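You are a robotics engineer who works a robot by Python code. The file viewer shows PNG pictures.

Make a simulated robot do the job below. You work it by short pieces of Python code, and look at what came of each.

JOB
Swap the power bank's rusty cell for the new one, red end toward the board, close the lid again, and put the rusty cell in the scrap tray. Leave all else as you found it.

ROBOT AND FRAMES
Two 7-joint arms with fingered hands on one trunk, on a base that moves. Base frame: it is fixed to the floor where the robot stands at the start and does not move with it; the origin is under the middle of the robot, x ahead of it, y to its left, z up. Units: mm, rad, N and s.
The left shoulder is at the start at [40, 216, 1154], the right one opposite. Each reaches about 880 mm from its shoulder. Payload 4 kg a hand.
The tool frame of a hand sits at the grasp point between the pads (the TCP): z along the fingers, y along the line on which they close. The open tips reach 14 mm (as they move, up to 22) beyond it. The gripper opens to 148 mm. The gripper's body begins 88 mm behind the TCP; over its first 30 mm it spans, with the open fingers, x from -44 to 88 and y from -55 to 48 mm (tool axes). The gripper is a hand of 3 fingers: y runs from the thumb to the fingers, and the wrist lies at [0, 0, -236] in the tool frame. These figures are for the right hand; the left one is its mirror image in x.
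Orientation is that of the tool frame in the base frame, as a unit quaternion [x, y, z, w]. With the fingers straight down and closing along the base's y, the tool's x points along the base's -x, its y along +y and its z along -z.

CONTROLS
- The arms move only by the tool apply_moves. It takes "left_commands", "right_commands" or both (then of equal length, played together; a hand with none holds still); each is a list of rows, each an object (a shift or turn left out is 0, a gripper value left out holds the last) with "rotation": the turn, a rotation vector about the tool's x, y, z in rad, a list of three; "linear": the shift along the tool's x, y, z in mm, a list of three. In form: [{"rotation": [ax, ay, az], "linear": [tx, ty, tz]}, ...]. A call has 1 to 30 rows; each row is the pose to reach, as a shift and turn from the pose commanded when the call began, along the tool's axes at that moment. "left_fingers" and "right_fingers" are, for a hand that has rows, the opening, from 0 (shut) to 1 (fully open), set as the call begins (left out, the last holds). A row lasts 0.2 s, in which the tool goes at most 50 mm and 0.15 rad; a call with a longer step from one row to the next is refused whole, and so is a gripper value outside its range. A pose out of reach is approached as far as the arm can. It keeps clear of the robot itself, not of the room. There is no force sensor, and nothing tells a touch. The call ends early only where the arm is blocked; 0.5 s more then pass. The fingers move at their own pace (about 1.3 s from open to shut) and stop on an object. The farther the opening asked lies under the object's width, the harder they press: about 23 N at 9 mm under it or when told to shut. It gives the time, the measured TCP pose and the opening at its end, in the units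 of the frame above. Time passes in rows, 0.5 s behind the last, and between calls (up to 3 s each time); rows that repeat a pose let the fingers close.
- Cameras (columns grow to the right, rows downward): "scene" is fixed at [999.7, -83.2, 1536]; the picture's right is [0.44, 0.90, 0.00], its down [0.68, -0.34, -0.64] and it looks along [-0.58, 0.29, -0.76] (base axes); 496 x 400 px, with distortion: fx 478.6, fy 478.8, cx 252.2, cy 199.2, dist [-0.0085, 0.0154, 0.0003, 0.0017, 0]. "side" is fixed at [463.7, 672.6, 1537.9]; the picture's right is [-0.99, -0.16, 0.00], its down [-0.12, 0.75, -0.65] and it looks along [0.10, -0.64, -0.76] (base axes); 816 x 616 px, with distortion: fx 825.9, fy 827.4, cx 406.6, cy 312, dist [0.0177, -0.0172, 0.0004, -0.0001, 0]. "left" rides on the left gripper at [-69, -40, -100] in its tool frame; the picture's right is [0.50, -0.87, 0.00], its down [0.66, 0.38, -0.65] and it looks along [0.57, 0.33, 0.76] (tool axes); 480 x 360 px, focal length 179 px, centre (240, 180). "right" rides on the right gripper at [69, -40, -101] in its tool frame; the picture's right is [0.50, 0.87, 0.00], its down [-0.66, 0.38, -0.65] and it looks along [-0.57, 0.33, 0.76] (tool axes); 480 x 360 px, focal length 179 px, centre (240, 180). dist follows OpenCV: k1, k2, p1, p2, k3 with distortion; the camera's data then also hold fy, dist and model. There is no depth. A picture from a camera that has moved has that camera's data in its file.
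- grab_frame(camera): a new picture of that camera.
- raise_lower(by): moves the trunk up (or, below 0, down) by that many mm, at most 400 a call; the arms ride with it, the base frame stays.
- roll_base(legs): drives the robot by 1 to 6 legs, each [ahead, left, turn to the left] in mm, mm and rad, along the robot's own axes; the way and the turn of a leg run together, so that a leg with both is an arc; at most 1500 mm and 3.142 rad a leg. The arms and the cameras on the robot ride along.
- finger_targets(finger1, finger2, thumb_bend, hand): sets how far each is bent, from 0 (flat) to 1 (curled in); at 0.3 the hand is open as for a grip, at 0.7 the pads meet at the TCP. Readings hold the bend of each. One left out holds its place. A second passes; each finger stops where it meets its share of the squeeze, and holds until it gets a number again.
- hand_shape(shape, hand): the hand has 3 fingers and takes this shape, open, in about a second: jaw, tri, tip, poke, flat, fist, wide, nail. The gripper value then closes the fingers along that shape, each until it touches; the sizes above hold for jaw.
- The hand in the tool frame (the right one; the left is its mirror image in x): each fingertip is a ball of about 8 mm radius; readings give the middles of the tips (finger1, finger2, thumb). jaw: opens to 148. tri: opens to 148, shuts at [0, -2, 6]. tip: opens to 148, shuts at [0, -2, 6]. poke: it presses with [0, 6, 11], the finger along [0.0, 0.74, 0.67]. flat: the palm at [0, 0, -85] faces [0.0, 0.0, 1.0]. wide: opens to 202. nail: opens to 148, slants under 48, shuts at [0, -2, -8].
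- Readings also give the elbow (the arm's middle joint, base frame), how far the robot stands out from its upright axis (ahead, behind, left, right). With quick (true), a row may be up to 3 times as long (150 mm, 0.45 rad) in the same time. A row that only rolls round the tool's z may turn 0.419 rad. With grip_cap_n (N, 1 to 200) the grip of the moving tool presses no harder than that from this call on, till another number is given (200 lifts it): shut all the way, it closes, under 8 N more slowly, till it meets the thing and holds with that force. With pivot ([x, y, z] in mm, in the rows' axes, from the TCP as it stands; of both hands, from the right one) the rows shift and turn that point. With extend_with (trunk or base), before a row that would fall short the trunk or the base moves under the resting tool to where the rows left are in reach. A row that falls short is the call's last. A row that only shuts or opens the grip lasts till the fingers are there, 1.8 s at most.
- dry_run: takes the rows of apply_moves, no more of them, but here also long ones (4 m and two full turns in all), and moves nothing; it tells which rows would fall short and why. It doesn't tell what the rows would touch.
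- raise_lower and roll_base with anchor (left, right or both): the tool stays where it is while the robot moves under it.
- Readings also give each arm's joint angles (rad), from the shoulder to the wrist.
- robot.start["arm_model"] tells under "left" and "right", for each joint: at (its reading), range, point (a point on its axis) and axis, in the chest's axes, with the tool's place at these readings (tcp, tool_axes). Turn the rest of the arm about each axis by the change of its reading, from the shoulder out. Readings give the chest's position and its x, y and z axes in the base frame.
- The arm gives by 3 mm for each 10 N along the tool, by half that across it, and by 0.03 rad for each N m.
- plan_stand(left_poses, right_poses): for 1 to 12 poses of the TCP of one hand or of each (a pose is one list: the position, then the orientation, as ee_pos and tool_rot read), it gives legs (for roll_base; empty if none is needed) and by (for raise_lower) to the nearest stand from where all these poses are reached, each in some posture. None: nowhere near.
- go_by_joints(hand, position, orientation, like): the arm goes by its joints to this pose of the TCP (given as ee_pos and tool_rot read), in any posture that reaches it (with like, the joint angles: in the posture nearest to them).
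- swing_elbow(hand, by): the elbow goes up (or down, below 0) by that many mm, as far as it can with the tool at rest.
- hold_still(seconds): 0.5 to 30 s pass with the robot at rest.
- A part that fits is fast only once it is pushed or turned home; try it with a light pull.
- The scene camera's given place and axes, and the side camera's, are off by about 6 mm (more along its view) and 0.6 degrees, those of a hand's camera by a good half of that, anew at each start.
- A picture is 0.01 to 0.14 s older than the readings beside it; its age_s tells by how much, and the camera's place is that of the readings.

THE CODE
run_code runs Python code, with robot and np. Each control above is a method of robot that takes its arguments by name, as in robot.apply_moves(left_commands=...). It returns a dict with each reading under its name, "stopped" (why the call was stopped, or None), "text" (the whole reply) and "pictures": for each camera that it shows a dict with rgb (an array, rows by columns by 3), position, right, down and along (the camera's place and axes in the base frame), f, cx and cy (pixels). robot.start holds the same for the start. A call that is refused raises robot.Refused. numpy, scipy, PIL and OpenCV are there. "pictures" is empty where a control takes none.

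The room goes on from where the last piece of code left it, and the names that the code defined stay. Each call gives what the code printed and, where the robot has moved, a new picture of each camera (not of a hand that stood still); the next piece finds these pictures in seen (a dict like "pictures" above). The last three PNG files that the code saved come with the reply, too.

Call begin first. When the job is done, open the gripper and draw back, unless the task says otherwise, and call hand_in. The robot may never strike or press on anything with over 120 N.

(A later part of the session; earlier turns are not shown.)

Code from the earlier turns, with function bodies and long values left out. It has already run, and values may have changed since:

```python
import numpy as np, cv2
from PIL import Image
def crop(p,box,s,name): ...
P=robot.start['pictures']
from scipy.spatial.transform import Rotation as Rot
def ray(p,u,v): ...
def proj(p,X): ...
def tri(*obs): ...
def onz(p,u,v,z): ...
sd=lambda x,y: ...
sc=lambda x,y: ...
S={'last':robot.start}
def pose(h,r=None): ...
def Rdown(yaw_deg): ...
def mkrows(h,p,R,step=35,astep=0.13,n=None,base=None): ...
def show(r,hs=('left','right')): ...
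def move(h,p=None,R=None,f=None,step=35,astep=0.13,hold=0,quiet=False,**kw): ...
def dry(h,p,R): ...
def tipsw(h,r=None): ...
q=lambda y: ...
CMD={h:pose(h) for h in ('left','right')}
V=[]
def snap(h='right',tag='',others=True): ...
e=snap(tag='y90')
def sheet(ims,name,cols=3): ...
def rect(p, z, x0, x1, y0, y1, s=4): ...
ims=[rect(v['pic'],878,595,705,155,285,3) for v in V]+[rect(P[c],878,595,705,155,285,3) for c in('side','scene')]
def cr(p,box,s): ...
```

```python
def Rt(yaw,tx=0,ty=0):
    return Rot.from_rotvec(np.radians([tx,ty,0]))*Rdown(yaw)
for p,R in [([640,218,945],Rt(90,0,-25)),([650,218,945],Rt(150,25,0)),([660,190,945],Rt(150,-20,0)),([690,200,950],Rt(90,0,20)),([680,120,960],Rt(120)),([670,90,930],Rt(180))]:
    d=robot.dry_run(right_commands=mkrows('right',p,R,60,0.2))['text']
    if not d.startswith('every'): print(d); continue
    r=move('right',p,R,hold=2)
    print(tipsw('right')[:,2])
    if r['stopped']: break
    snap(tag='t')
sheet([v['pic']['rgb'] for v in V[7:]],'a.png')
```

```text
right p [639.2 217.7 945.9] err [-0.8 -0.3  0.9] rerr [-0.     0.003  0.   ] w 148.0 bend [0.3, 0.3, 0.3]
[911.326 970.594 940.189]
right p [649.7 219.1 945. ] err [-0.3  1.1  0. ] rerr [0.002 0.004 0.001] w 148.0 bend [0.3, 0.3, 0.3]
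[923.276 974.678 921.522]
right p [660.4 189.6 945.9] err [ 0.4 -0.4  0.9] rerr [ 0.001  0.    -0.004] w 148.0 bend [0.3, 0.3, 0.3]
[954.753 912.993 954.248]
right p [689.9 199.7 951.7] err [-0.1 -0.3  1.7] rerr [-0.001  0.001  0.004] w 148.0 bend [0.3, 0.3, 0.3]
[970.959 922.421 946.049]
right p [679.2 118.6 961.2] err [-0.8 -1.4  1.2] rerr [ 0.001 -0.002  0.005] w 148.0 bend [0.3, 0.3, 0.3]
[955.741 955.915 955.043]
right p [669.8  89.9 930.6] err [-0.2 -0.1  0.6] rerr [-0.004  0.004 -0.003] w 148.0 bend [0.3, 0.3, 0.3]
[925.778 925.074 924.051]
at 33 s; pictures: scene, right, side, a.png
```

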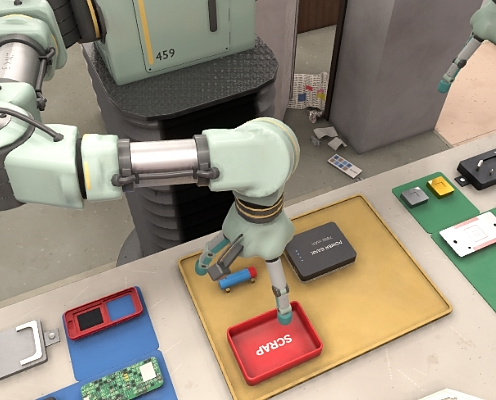

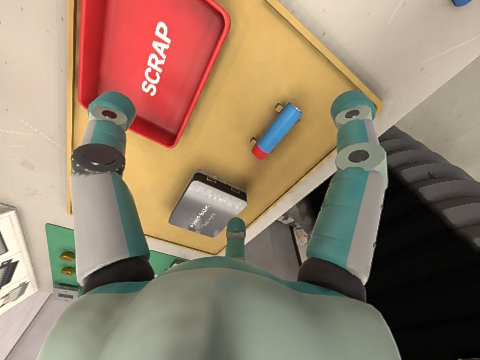

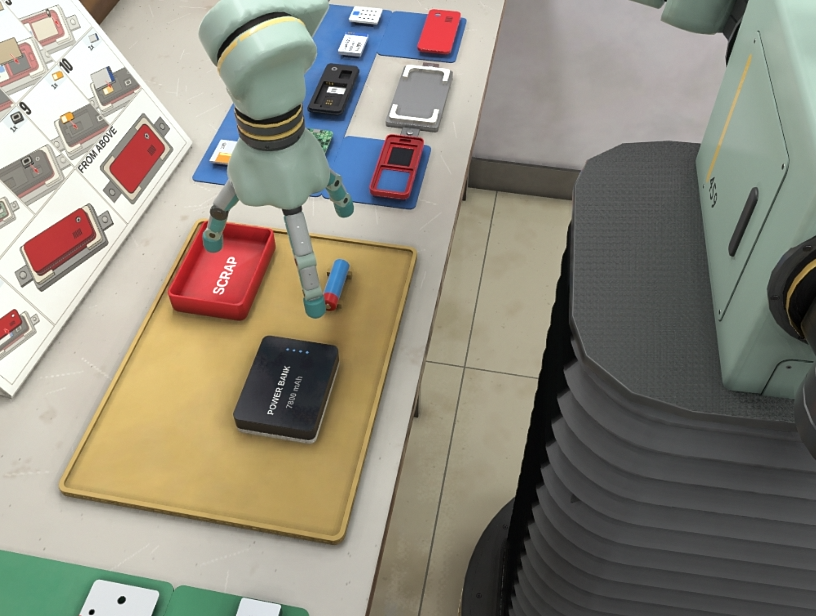

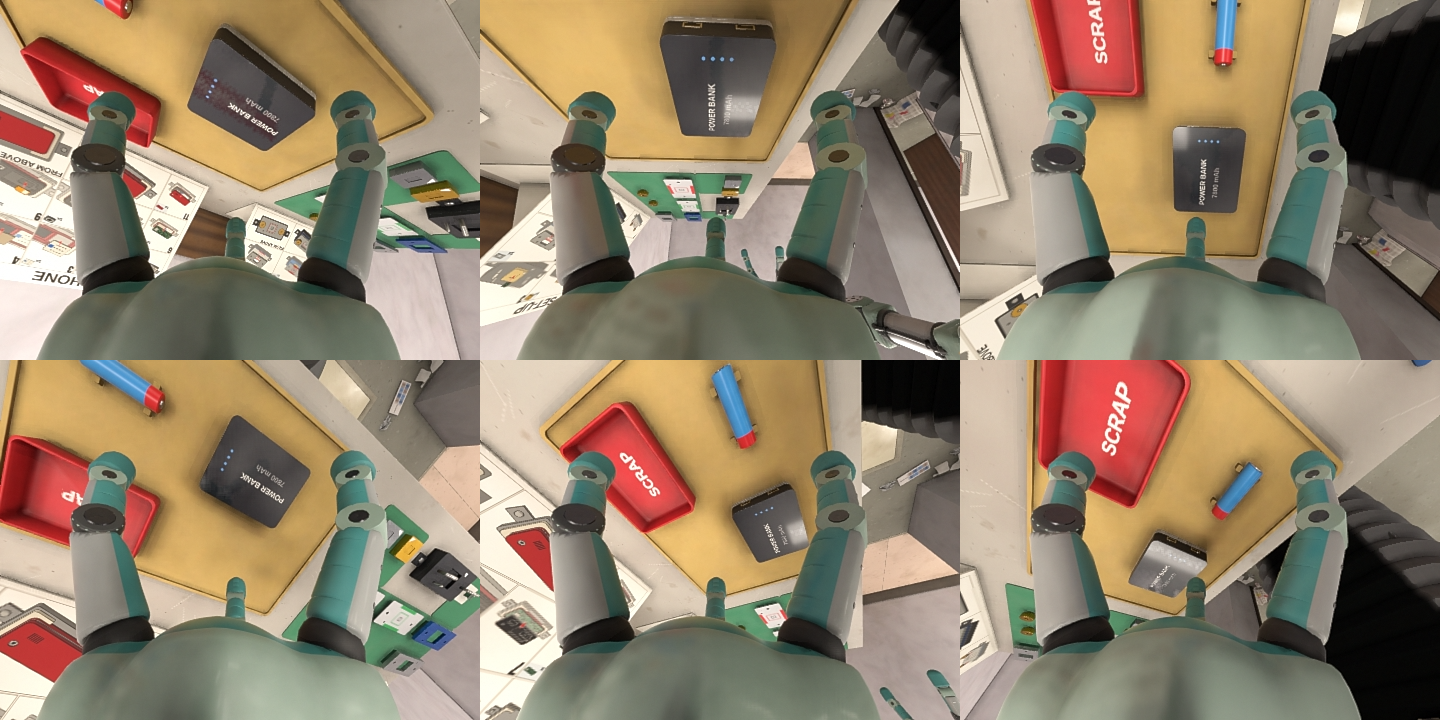

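```python
from scipy.optimize import least_squares
def feat(im):
    g=im.astype(np.float32); g=(g[...,1]+g[...,2])/2
    return cv2.GaussianBlur(g,(0,0),1.5)-cv2.GaussianBlur(g,(0,0),8)
def match(ref,p,z,cx,cy,hx,hy,sr=14,s=4):
    T=feat(rect(ref,z,cx-hx-6,cx+hx+6,cy-hy-6,cy+hy+6,s))[6*s:-6*s,6*s:-6*s]
    I=feat(rect(p,z,cx-hx-sr,cx+hx+sr,cy-hy-sr,cy+hy+sr,s))
    M=cv2.matchTemplate(I,T,cv2.TM_CCOEFF_NORMED); _,m,_,(j,i)=cv2.minMaxLoc(M)
    if not(0<i<M.shape[0]-1 and 0<j<M.shape[1]-1): return None,0
    di=(M[i-1,j]-M[i+1,j])/(2*(M[i-1,j]-2*M[i,j]+M[i+1,j])); dj=(M[i,j-1]-M[i,j+1])/(2*(M[i,j-1]-2*M[i,j]+M[i,j+1]))
    return proj(p,np.array([cx-((i+di)/s-sr),cy-((j+dj)/s-sr),z]))[0],m
ref=V[2]['pic']
fs={'led':(ref,878,705-157/3,285-(1090-780)/3,14,6),'pow':(ref,878,705-157/3,285-(912-780)/3,14,16),'bank':(ref,878,705-159/3,285-(998-780)/3,14,14)}
c=onz(V[12]['pic'],156,59,857); print(c)
fs['sc']=(V[12]['pic'],857,c[0],c[1]+14,10,15); fs['ap']=(V[12]['pic'],857,c[0],c[1]-14,10,15)
pics=[v['pic'] for v in V]+[P['side'],P['scene']]
OBS=[]
for k,(rf,z,cx,cy,hx,hy) in fs.items():
    line=[]
    for i,p in enumerate(pics):
        uv,m=match(rf,p,z,cx,cy,hx,hy)
        line.append(round(float(m),2))
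        if m>0.68: OBS.append((i,k,uv))
    print(k,line)
def camc(p,x):
    A=np.stack([p['right'],p['down'],p['along']],1); q=dict(p)
    q['position']=p['position']+A@x[:3]; B=A@Rot.from_rotvec(x[3:6]).as_matrix()
    q['right'],q['down'],q['along']=B.T; return q
def viewc(p,x,c):
    q=dict(p); R=Rot.from_rotvec(x[3:6]); q['position']=c+R.apply(p['position']-c)+x[:3]
    for k in('right','down','along'): q[k]=R.apply(p[k])
    return q
keys=list(fs); nV=len(V)
def unpack(x): return x[:6],x[6:12],x[12:18],x[18:18+3*len(keys)].reshape(-1,3),x[18+3*len(keys):].reshape(-1,6)
def res(x):
    m,a,b,X,D=unpack(x); cams=[viewc(camc(pics[i],m),D[i],V[i]['pose'][0]) for i in range(nV)]+[camc(pics[nV],a),camc(pics[nV+1],b)]
    r=[(proj(cams[i],X[keys.index(k)])[0]-uv)/0.3 for i,k,uv in OBS]
    r+=[m/np.array([3,3,3,.006,.006,.006]),a/np.array([5,5,8,.01,.01,.01]),b/np.array([5,5,8,.01,.01,.01]),(D/np.array([.4,.4,.4,.002,.002,.002])).ravel()]
    return np.concatenate(r)
x0=np.concatenate([np.zeros(18),np.array([[f[2],f[3],f[1]] for f in fs.values()]).ravel(),np.zeros(6*nV)])
sol=least_squares(res,x0,loss='soft_l1',x_scale='jac')
m,a,b,X,D=unpack(sol.x); print(m,a,b);print(X);print(D); print(np.abs(res(sol.x)[:2*len(OBS)]).reshape(-1,2).max(1)*.3)
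C=np.linalg.inv(sol.jac.T@sol.jac); print(np.sqrt(np.diag(C))[:33])
```

```text
[758.534  72.511 857.   ]
led [0.98, 0.98, 1.0, 0.7, 0.98, 0.98, 0.94, 0.97, 0.99, 0.97, 0.98, 0.97, 0.78, 0.9, 0.87]
pow [0.92, 0.9, 1.0, 0.9, 0.92, 0.91, 0.82, 0.9, 0.86, 0.86, 0.93, 0.72, 0.58, 0.7, 0.61]
bank [0.95, 0.94, 1.0, 0.95, 0.93, 0.93, 0.88, 0.93, 0.94, 0.92, 0.95, 0.83, 0.65, 0.76, 0.69]
sc [0.24, 0.52, 0.0, 0.0, 0.26, 0.74, 0.74, 0.24, 0.0, 0.99, 0.23, 0.97, 1.0, 0.91, 0.93]
ap [0.38, 0.0, 0.0, 0.0, 0.94, 0.85, 0.79, 0.75, 0.0, 0.82, 0.73, 0.97, 1.0, 0.91, 0.93]
[ 5.014  5.117 -8.728 -0.002 -0.001  0.   ] [1.215 0.03  1.577 0.002 0.006 0.002] [ -0.372   0.233 -10.039   0.      0.003   0.003]
[[646.862 180.387 878.329]
 [646.89  243.39  878.429]
 [646.111 212.934 878.397]
 [756.457  85.875 859.589]
 [756.412  56.621 859.486]]
[[ 0.077 -0.862 -0.177 -0.001 -0.    -0.   ]
 [-0.372 -0.38  -0.048 -0.     0.    -0.   ]
 [ 0.016  0.196 -0.016  0.    -0.     0.   ]
 [-0.417  0.456 -0.025  0.     0.    -0.001]
 [-0.1    0.032  1.309 -0.001 -0.    -0.001]
 [ 1.308  0.621  0.117  0.001 -0.     0.001]
 [ 0.198  0.048  0.051  0.     0.    -0.   ]
 [-0.054  0.068 -0.191  0.001  0.     0.001]
 [ 0.175 -1.445 -0.529 -0.001 -0.     0.   ]
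 [ 0.308 -0.18  -0.223  0.    -0.     0.001]
 [-0.447  0.195  0.173  0.     0.001  0.   ]
 [ 0.447 -0.139  0.279 -0.    -0.001 -0.001]
 [-0.694  0.222 -0.006  0.     0.001  0.001]]
[0.076 0.235 0.115 8.216 0.1   0.076 0.056 0.056 0.081 0.157 0.035 0.062 0.063 0.157 0.02  0.247 0.09  0.082 0.062 0.203 0.09  0.081 0.012 0.089 0.043 0.127
 0.058 0.045 0.112 0.089 0.034 0.137 0.111 0.061 0.097 0.03  0.09  0.134 0.098 0.122 0.076 0.069 0.083 0.176 0.028 0.082 0.075 0.038 0.064 0.216 0.117 0.11
 0.12  0.072 0.046 0.106 0.063 0.058 0.034]
[0.62  0.805 0.882 0.002 0.003 0.003 3.808 3.797 4.881 0.005 0.005 0.005 4.196 4.249 3.704 0.005 0.005 0.005 0.297 0.289 0.904 0.284 0.293 0.915 0.275 0.264
 0.909 0.573 0.573 0.999 0.616 0.631 1.014]
at 33 s; pictures: none, as the robot has not moved
```

```python
CAL={'right':m.copy(),'side':a.copy(),'scene':b.copy(),'left':np.zeros(6)}
def cal(name,p): return camc(p,CAL[name])
def draw(p,box,s,pts=(),lines=(),balls=()):
    im=cr(p,box,s).copy()
    f=lambda X:((proj(p,X)-np.array(box[:2])+.5)*s-.5)
    for X,col in pts:
        for u in f(X): cv2.drawMarker(im,tuple(np.round(u).astype(int)),col,cv2.MARKER_CROSS,9,1)
    for X,col in lines:
        cv2.polylines(im,[np.round(f(X)*16).astype(np.int32)],False,col,1,cv2.LINE_AA,4)
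    for X,rad,col in balls:
        for x in np.atleast_2d(X):
            d=x-p['position'];d/=np.linalg.norm(d);e1=np.cross(d,[0.3,0.2,1]);e1/=np.linalg.norm(e1);e2=np.cross(d,e1)
            t=np.linspace(0,2*np.pi,40)[:,None]
            cv2.polylines(im,[np.round(f(x+rad*(np.cos(t)*e1+np.sin(t)*e2))*16).astype(np.int32)],False,col,1,cv2.LINE_AA,4)
    return im
v=V[4]; T=v['pose'][0]+v['pose'][1].apply(v['tips'])
i1=draw(cal('right',v['pic']),(60,70,400,270),4,balls=[(T,8,(255,0,0))])
i2=draw(v['pic'],(60,70,400,270),4,balls=[(T,8,(255,255,0))])
sheet([i1,i2],'a.png',1)
ims=[]
for v in (V[0],V[2],V[5],V[6]):
    T=v['pose'][0]+v['pose'][1].apply(v['tips'])
    ims.append(draw(cal('side',v['side']),(160,250,430,470),3,balls=[(T,8,(255,0,0))]))
sheet(ims,'b.png',2)
```

```text
at 33 s; pictures: a.png, b.png
```

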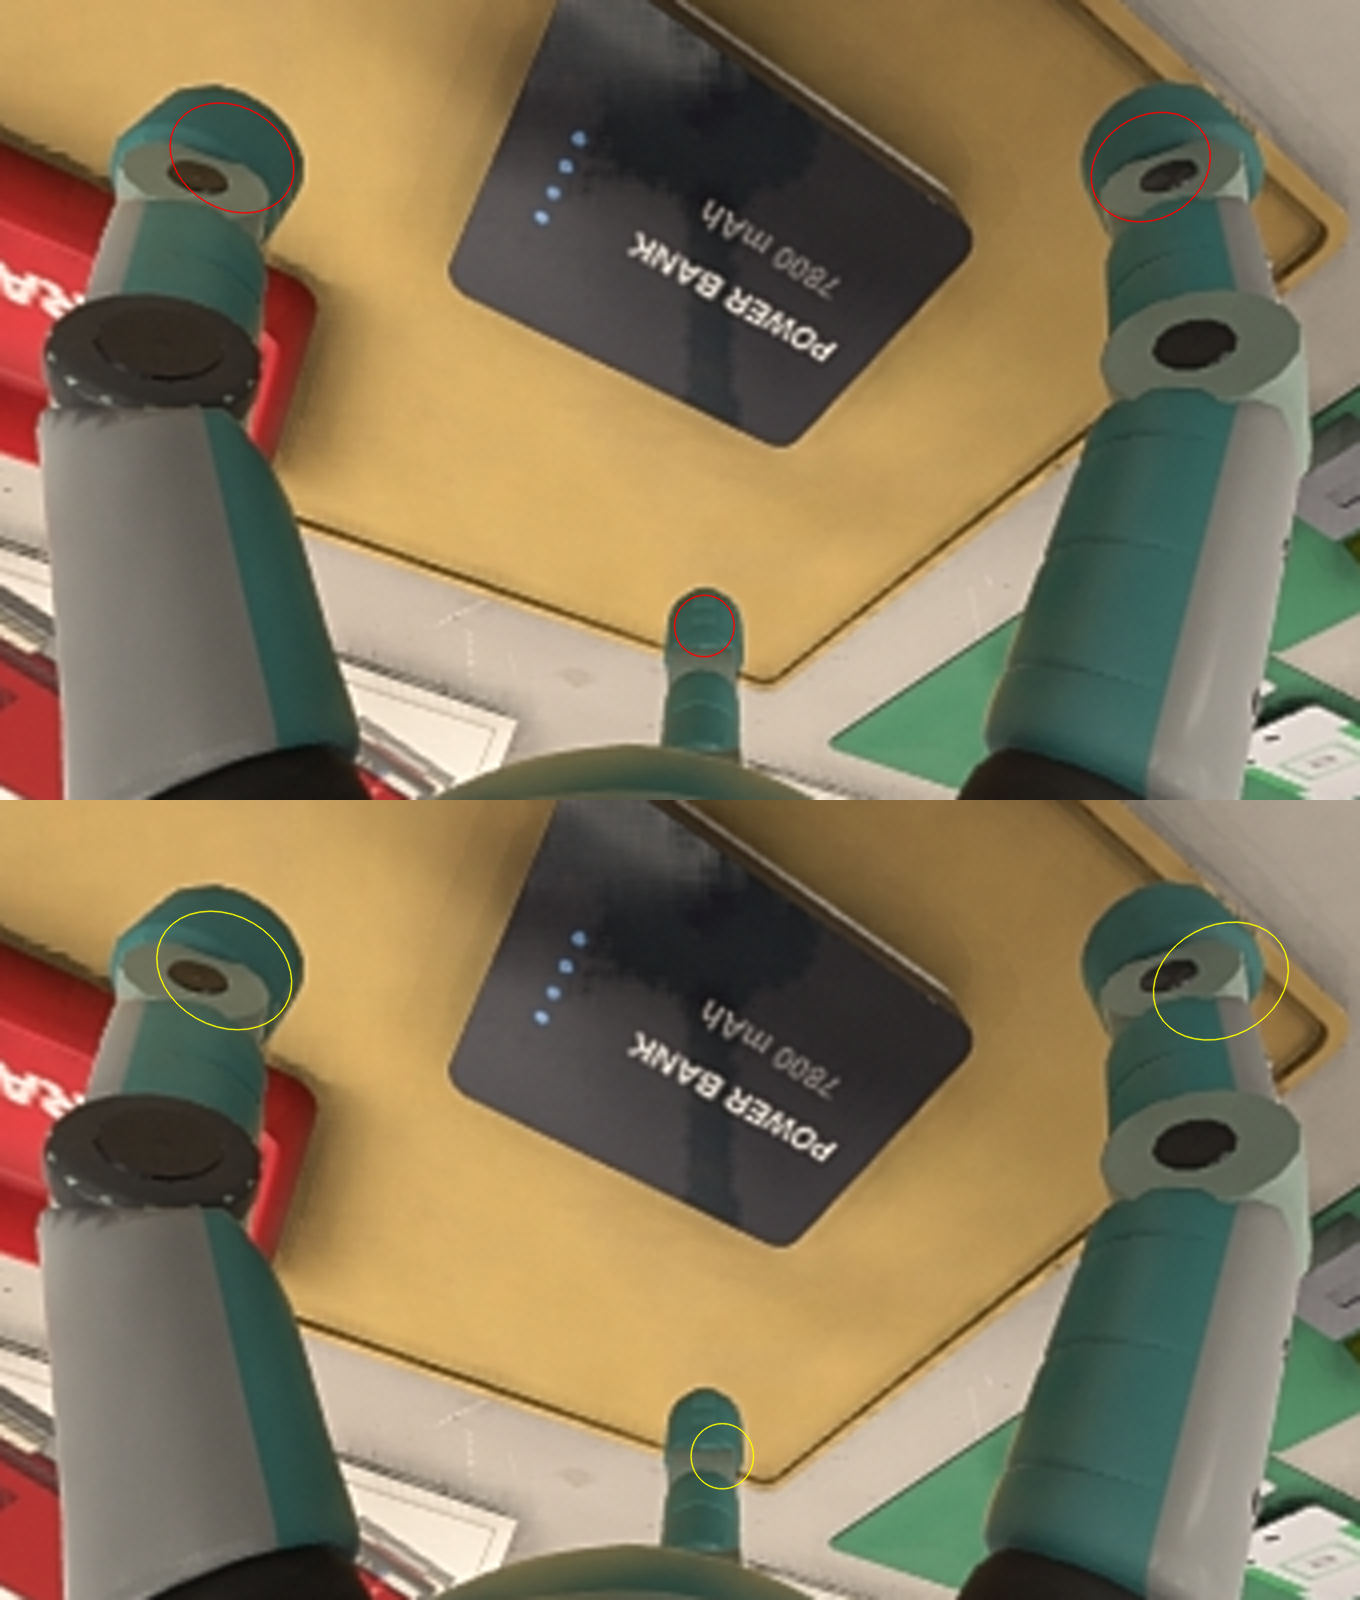

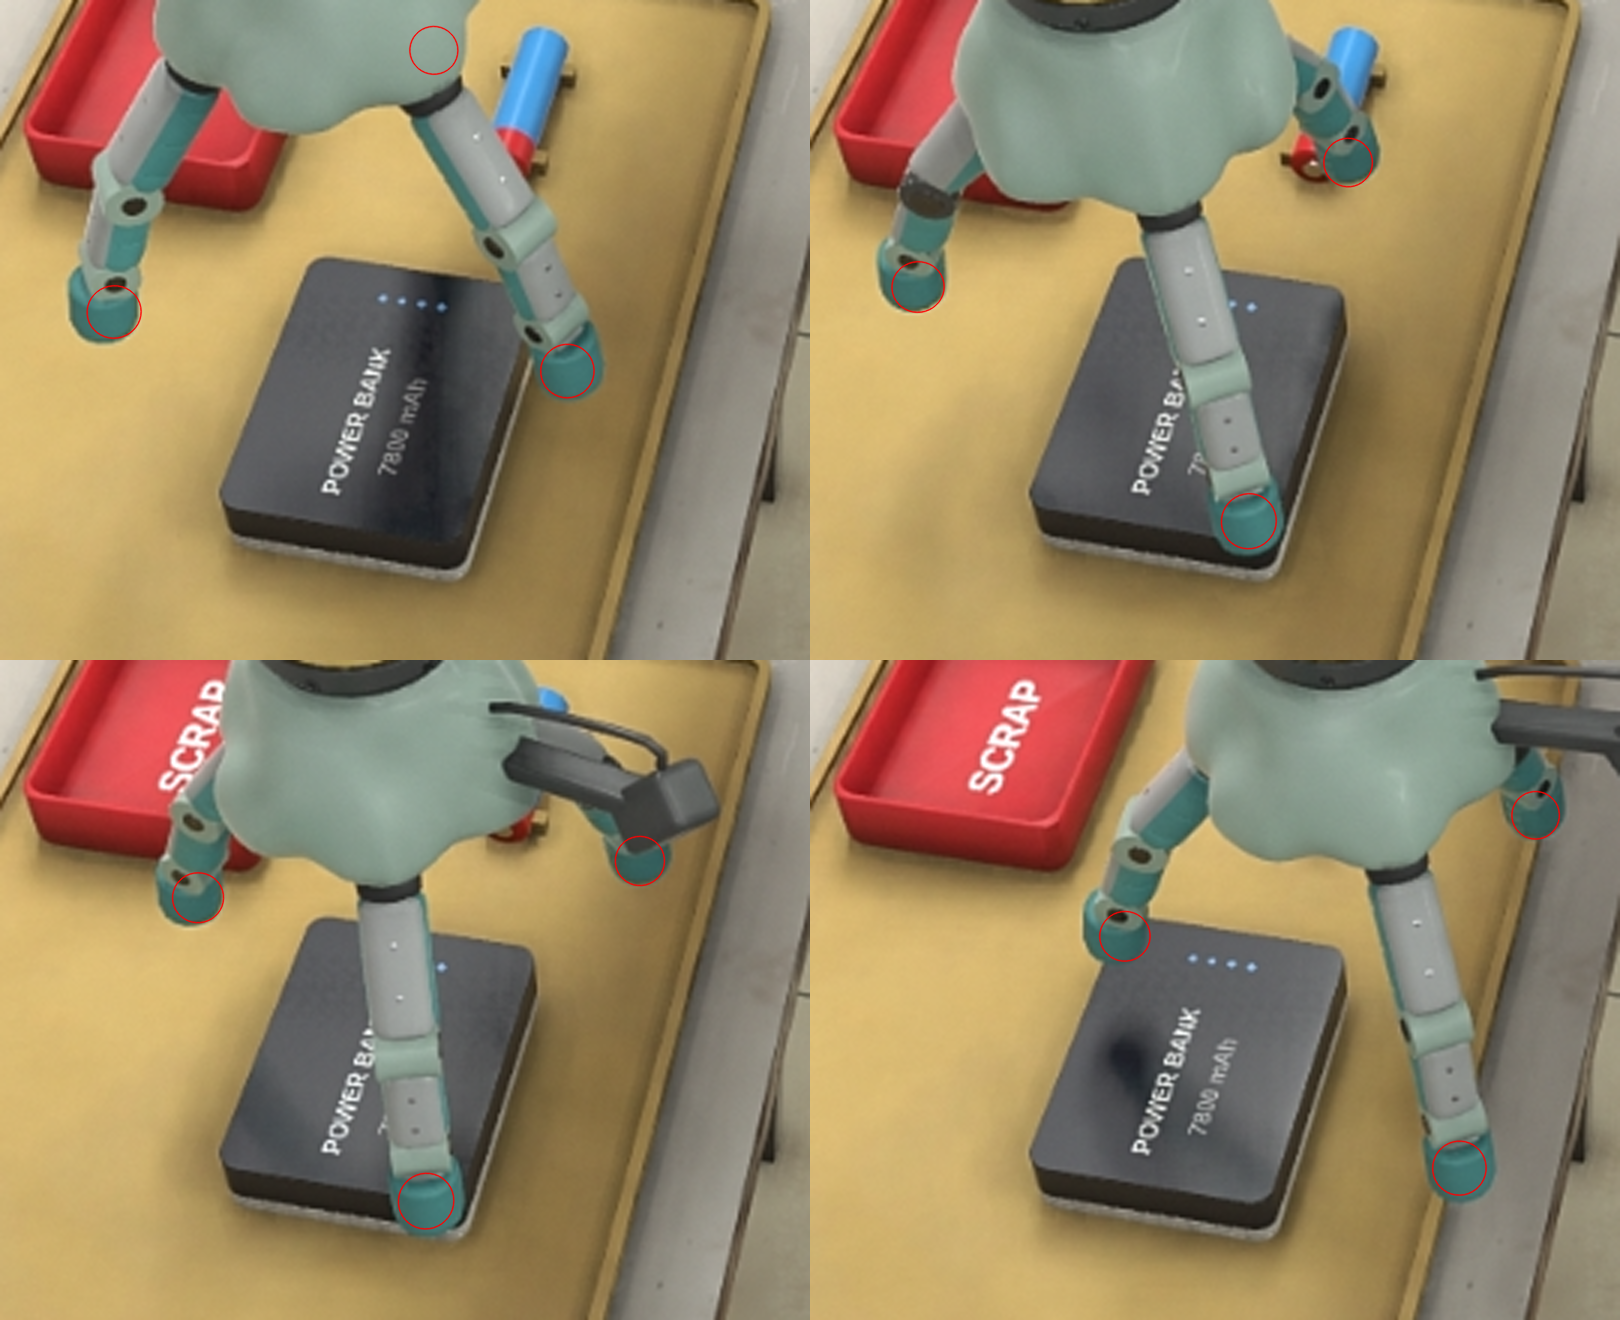

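```python
CV=[viewc(cal('right',V[i]['pic']),D[i],V[i]['pose'][0]) for i in range(nV)]
SIDE0=cal('side',P['side']); SCENE0=cal('scene',P['scene'])
def grid(im,x0,x1,y0,y1,s,st=10):
    im=im.copy()
    for x in range(int(np.ceil(x0/st))*st,int(x1)+1,st):
        i=int(round((x1-x)*s-.5)); cv2.line(im,(0,i),(10,i),(255,255,255),1); cv2.putText(im,str(x),(12,i+4),0,.35,(255,255,255),1)
        for y in range(int(np.ceil(y0/st))*st,int(y1)+1,st):
            j=int(round((y1-y)*s-.5)); cv2.circle(im,(j,i),1,(0,255,0),-1)
    for y in range(int(np.ceil(y0/st))*st,int(y1)+1,st):
        j=int(round((y1-y)*s-.5)); cv2.line(im,(j,0),(j,10),(255,255,255),1); cv2.putText(im,str(y),(j-10,22),0,.35,(255,255,255),1)
    return im
def top(p,z,x0,x1,y0,y1,s=6,st=10): return grid(rect(p,z,x0,x1,y0,y1,s),x0,x1,y0,y1,s,st)
sheet([top(CV[i],878.4,595,700,155,280) for i in (1,2,4,10)],'a.png',2)
def vert(p,o,u,a0,a1,z0,z1,s=8):
    aa=a0+(np.arange(int((a1-a0)*s))+.5)/s; zs=z1-(np.arange(int((z1-z0)*s))+.5)/s
    Z,A=np.meshgrid(zs,aa,indexing='ij'); W=np.array([o[0],o[1],0.])+A[...,None]*np.array([u[0],u[1],0.])+Z[...,None]*np.array([0,0,1.])
    uv=proj(p,W.reshape(-1,3)).reshape(A.shape+(2,)).astype(np.float32)
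    im=cv2.remap(p['rgb'],uv[...,0],uv[...,1],cv2.INTER_CUBIC)
    return grid(im,z0,z1,-a1,-a0,s,5)
```

```text
at 33 s; pictures: a.png
```

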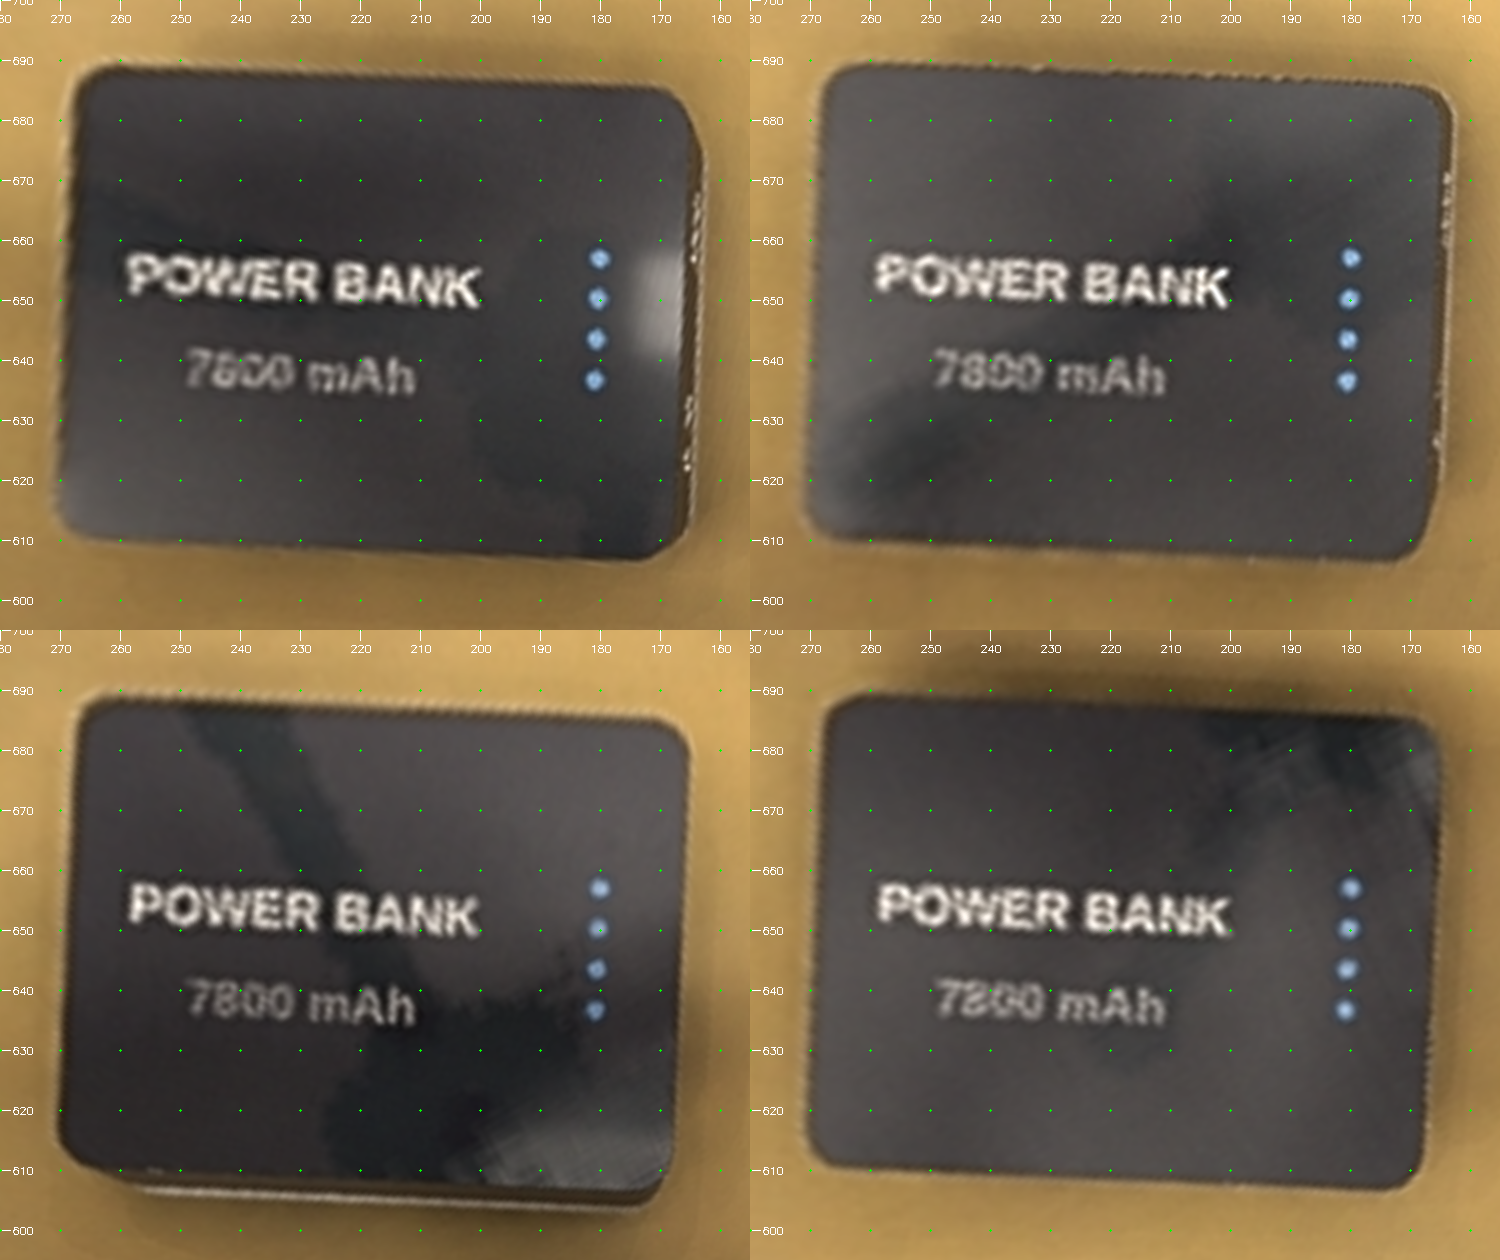

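```python
BC=np.array([648.0,217.5]); BY=-2.3
wv=np.array([np.cos(np.radians(BY)),np.sin(np.radians(BY))]); uv_=np.array([-wv[1],wv[0]])
ims=[vert(CV[6],BC-wv*39.7,-uv_,-60,60,845,890,6),vert(CV[7],BC-wv*39.7,-uv_,-60,60,845,890,6),
 vert(CV[8],BC-uv_*51.2,wv,-60,60,845,890,6),vert(CV[12],BC-uv_*51.2,wv,-60,60,845,890,6),
 vert(SIDE0,BC+uv_*51.2,-wv,-60,60,845,890,6),vert(SCENE0,BC+wv*39.7,uv_,-60,60,845,890,6)]
sheet(ims,'a.png',2)
sheet([cr(V[8]['pic'],(170,5,310,75),8),cr(V[7]['pic'],(190,15,330,120),8)],'b.png',1)
```

```text
at 33 s; pictures: a.png, b.png
```

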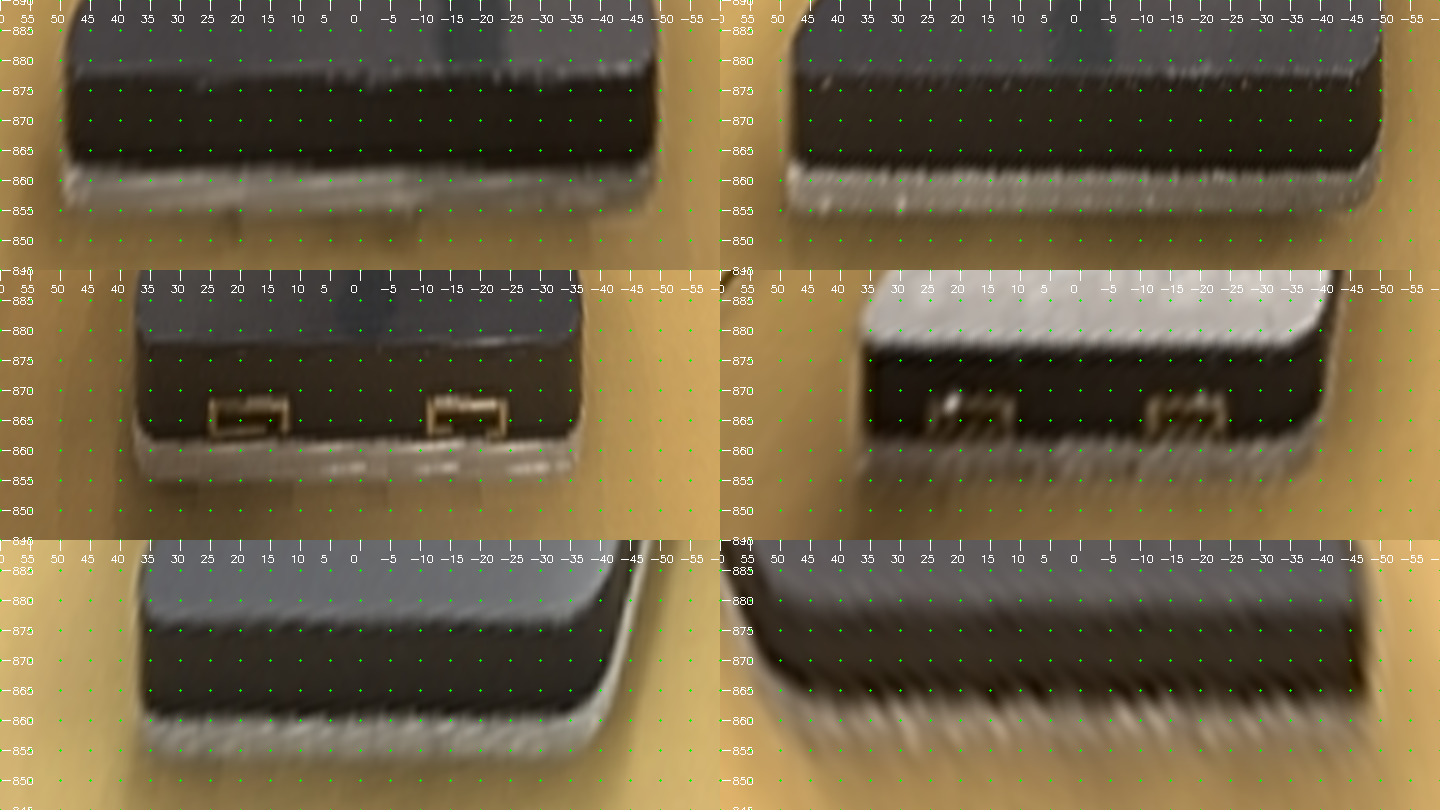

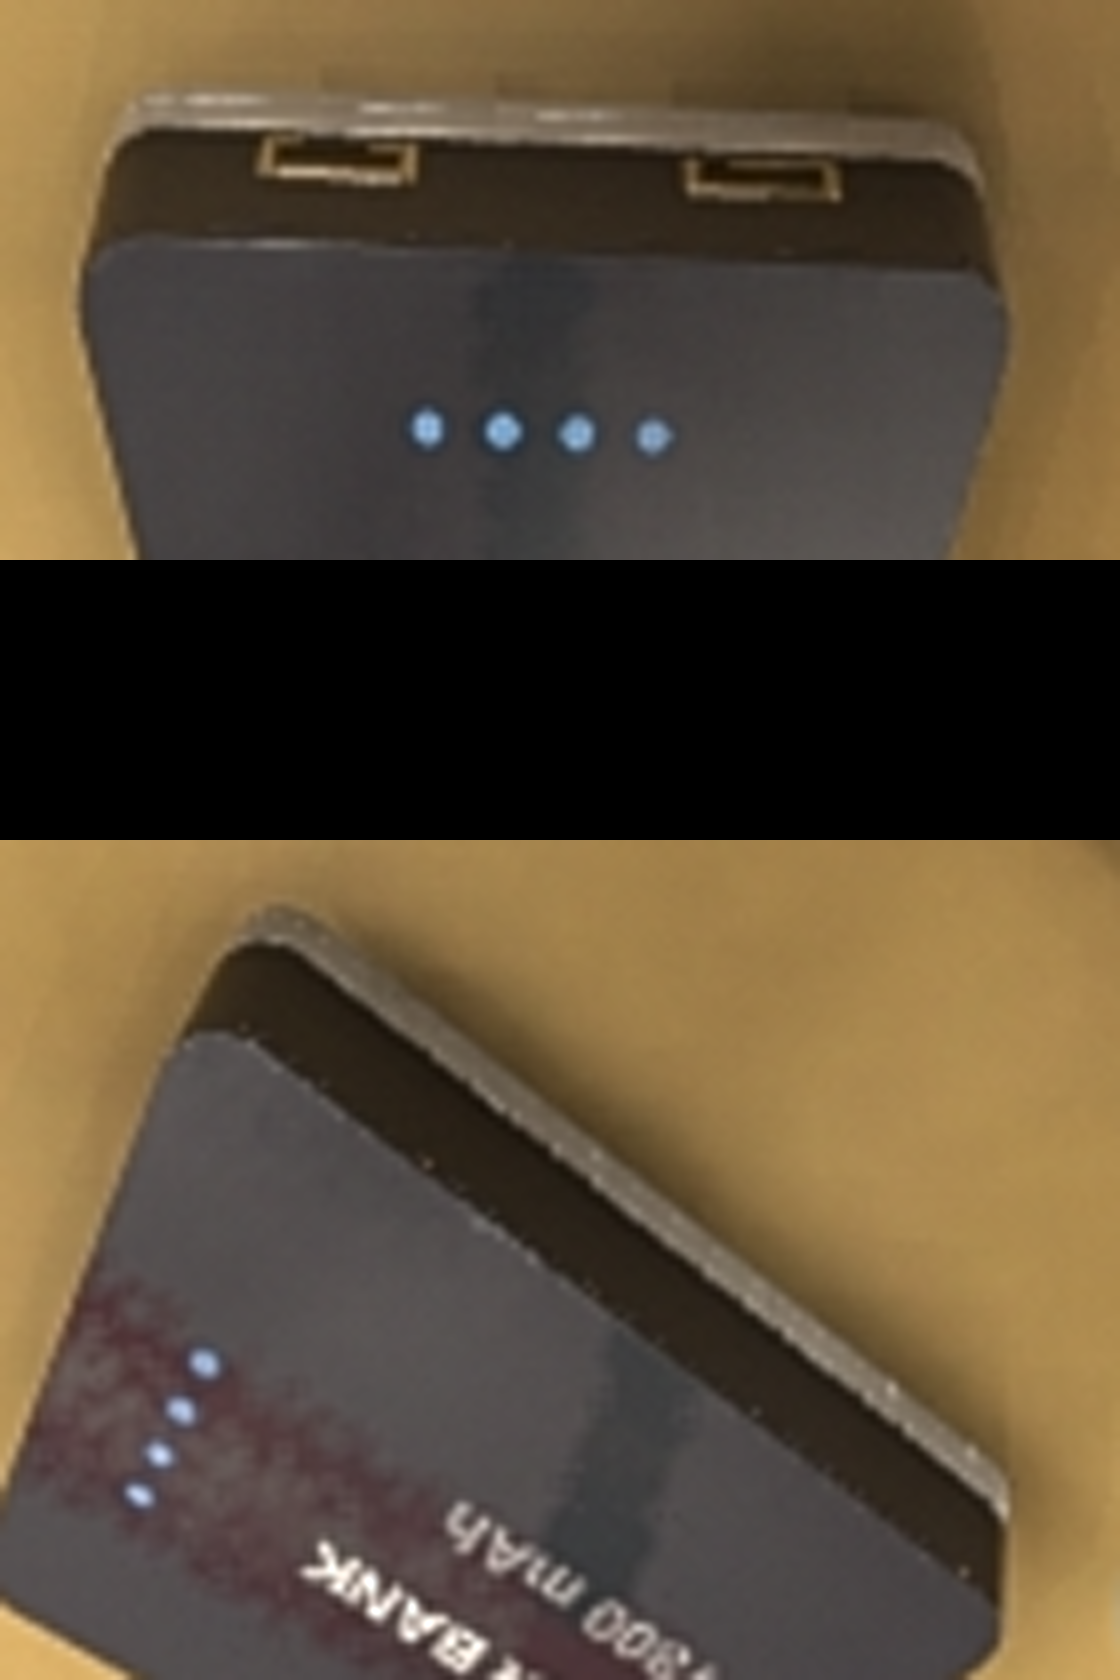

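```python
RL=Rdown(180+BY)
r=move('right',[620,218.6,935],RL,hold=1)
def ft(h='right',**k):
    r=robot.finger_targets(hand=h,**k); S['last']=r
    print(k,r[h+'_bend'],r[h+'_fingertips'],r[h+'_grip_width'],r['stopped']); return r
for bb in (0.2,0.25,0.35,0.4,0.45,0.5,0.55,0.6,0.65):
    ft(finger1=bb,finger2=bb,thumb_bend=bb)
ft(finger1=0.48,finger2=0.48,thumb_bend=0.26)
```

```text
right p [620.7 217.  935.3] err [ 0.7 -1.6  0.3] rerr [-0.001  0.004  0.001] w 148.0 bend [0.3, 0.3, 0.3]
{'finger1': 0.2, 'finger2': 0.2, 'thumb_bend': 0.2} [0.21, 0.21, 0.11] [[79.9, 46.4, 0.0], [-80.2, 46.9, 0.2], [0.7, -94.3, -0.1]] 146.8 None
{'finger1': 0.25, 'finger2': 0.25, 'thumb_bend': 0.25} [0.25, 0.25, 0.15] [[76.1, 43.3, 2.2], [-75.7, 43.6, 3.5], [-0.2, -87.7, 2.4]] 137.7 None
{'finger1': 0.35, 'finger2': 0.35, 'thumb_bend': 0.35} [0.35, 0.35, 0.33] [[63.1, 35.5, 6.7], [-62.7, 37.2, 5.7], [0.3, -75.4, 4.6]] 113.7 None
{'finger1': 0.4, 'finger2': 0.4, 'thumb_bend': 0.4} [0.4, 0.4, 0.4] [[55.2, 31.5, 6.2], [-55.5, 32.4, 6.1], [-0.2, -63.2, 6.3]] 94.9 None
{'finger1': 0.45, 'finger2': 0.45, 'thumb_bend': 0.45} [0.45, 0.45, 0.45] [[47.0, 26.4, 6.7], [-48.4, 27.0, 6.1], [0.5, -54.0, 5.4]] 79.5 None
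{'finger1': 0.5, 'finger2': 0.5, 'thumb_bend': 0.5} [0.5, 0.5, 0.5] [[40.4, 23.6, 6.4], [-39.6, 22.7, 5.9], [0.4, -44.3, 6.4]] 63.9 None
{'finger1': 0.55, 'finger2': 0.55, 'thumb_bend': 0.55} [0.55, 0.55, 0.55] [[30.3, 18.4, 6.0], [-30.7, 18.2, 5.8], [-0.2, -35.9, 5.9]] 46.7 None
{'finger1': 0.6, 'finger2': 0.6, 'thumb_bend': 0.6} [0.6, 0.6, 0.6] [[22.9, 13.2, 7.3], [-22.5, 13.2, 6.1], [-0.5, -26.7, 5.6]] 31.9 None
{'finger1': 0.65, 'finger2': 0.65, 'thumb_bend': 0.65} [0.65, 0.65, 0.65] [[14.7, 8.8, 6.1], [-14.9, 9.3, 5.8], [-0.5, -17.1, 5.5]] 15.3 None
{'finger1': 0.48, 'finger2': 0.48, 'thumb_bend': 0.26} [0.48, 0.48, 0.34] [[42.1, 24.6, 5.3], [-41.3, 24.6, 5.6], [-0.1, -75.3, 6.8]] 93.3 None
at 45 s; pictures: scene, right, side
```

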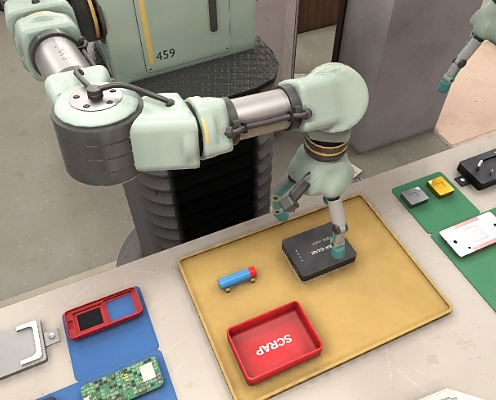

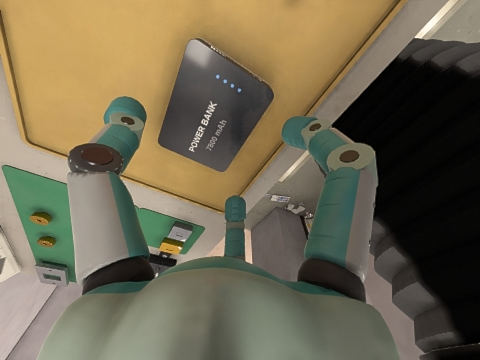

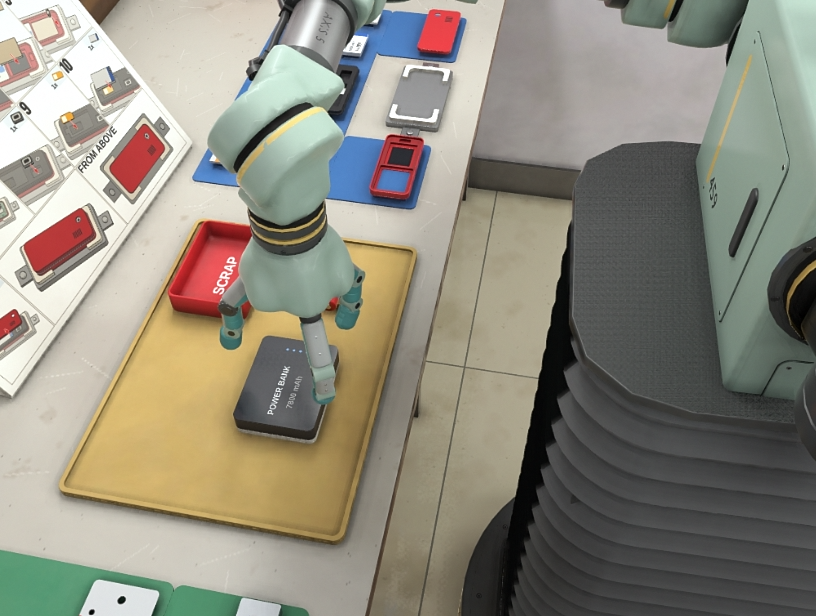

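```python
ft(finger1=0.47,finger2=0.47,thumb_bend=0.265)
GL=np.r_[BC-28.75*wv,877.5]
r=move('right',GL+[0,0,25],RL,hold=1)
print(r['right_fingertips']); print(tipsw('right'))
def look(name='a.png',sbox=(200,290,400,470),cbox=(250,190,390,310),h='right',hbox=(80,0,400,260)):
    ps={c:robot.grab_frame(camera=c)['pictures'][c] for c in ('side','scene',h)}
    sheet([cr(ps['side'],sbox,4),cr(ps['scene'],cbox,6)],name,2); 
    return ps
ps=look()
```

```text
{'finger1': 0.47, 'finger2': 0.47, 'thumb_bend': 0.265} [0.47, 0.47, 0.31] [[43.9, 25.7, 6.1], [-44.6, 24.1, 6.4], [0.0, -90.4, 2.8]] 108.0 None
right p [620.2 216.9 902.5] err [ 0.927 -1.754  0.   ] rerr [-0.004  0.004  0.001] w 107.9 bend [0.47, 0.47, 0.31]
[[43.9, 25.7, 6.1], [-44.6, 24.1, 6.4], [0.3, -89.7, 3.1]]
[[592.756 174.027 896.697]
 [597.857 262.392 896.007]
 [709.804 213.035 899.028]]
at 47 s; pictures: scene, right, side, a.png
```

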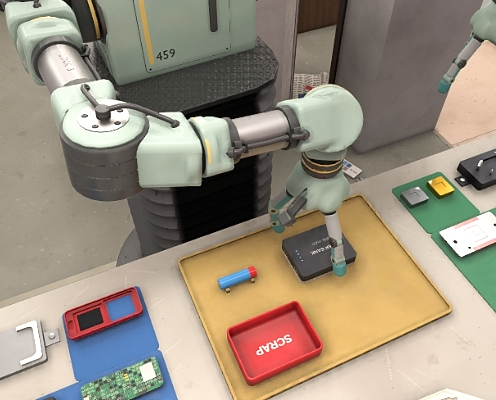

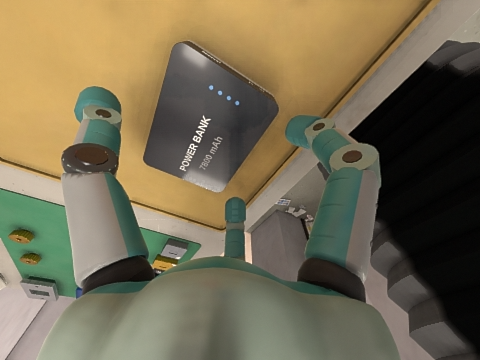

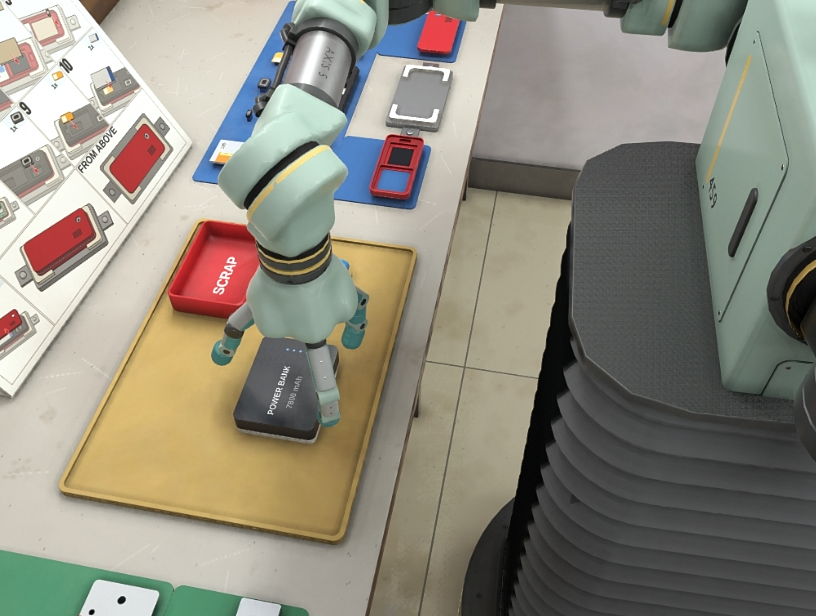

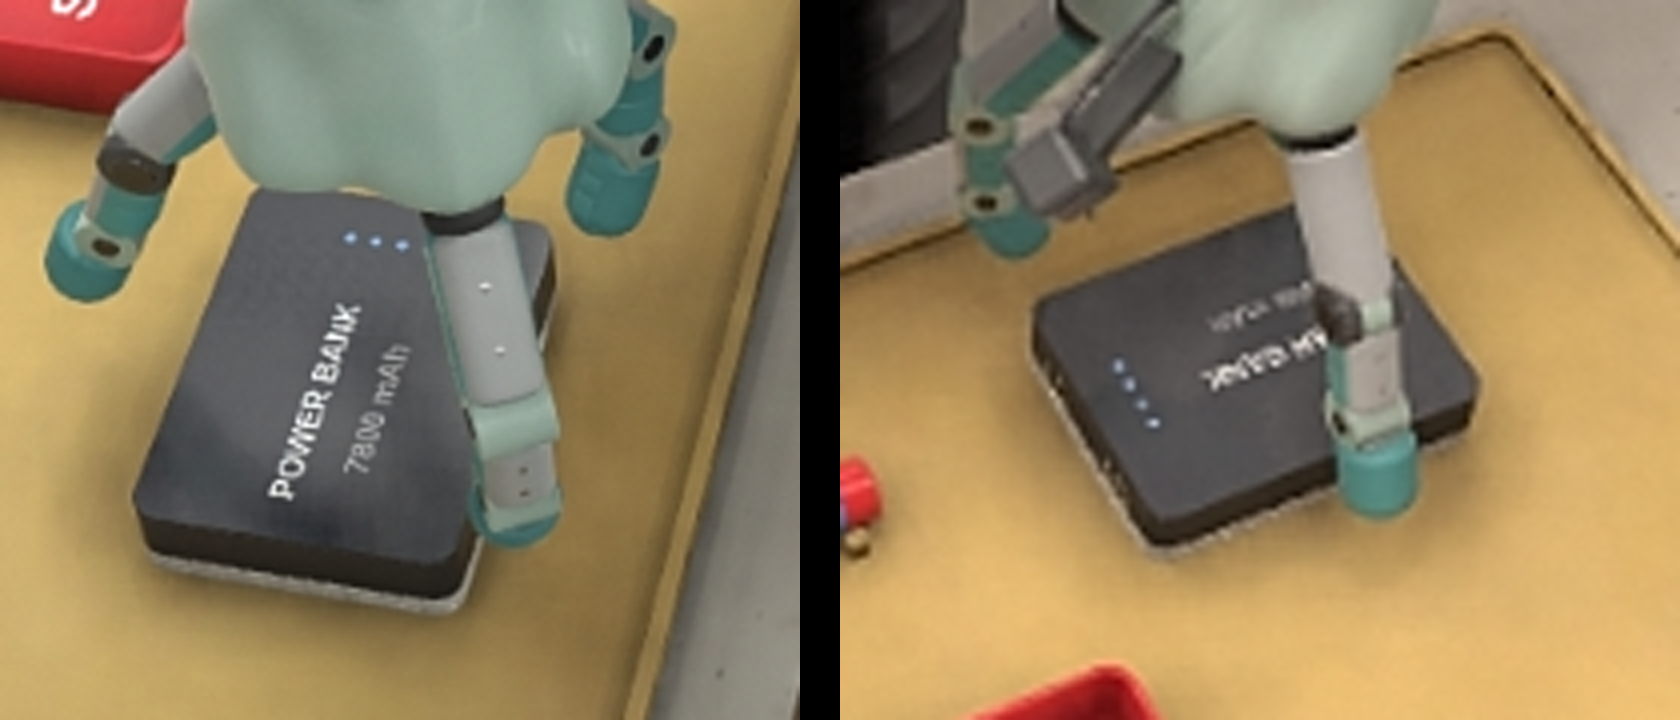

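```python
ft(thumb_bend=0.285)
r=move('right',GL+[-0.5,1.2,0],RL,step=6,hold=1)
print(r['right_fingertips']); print(tipsw('right'))
ps=look()
```

```text
{'thumb_bend': 0.285} [0.47, 0.47, 0.31] [[43.9, 25.7, 6.1], [-44.6, 24.1, 6.4], [-0.5, -86.8, 4.9]] 105.6 None
right p [618.8 219.8 877.3] err [ 0.027 -0.054 -0.2  ] rerr [-0.004  0.004  0.001] w 105.6 bend [0.47, 0.47, 0.31]
[[43.9, 25.7, 6.1], [-44.6, 24.1, 6.4], [-0.5, -86.8, 4.9]]
[[591.356 176.927 871.497]
 [596.457 265.292 870.807]
 [705.53  216.842 872.037]]
at 49 s; pictures: scene, right, side, a.png
```

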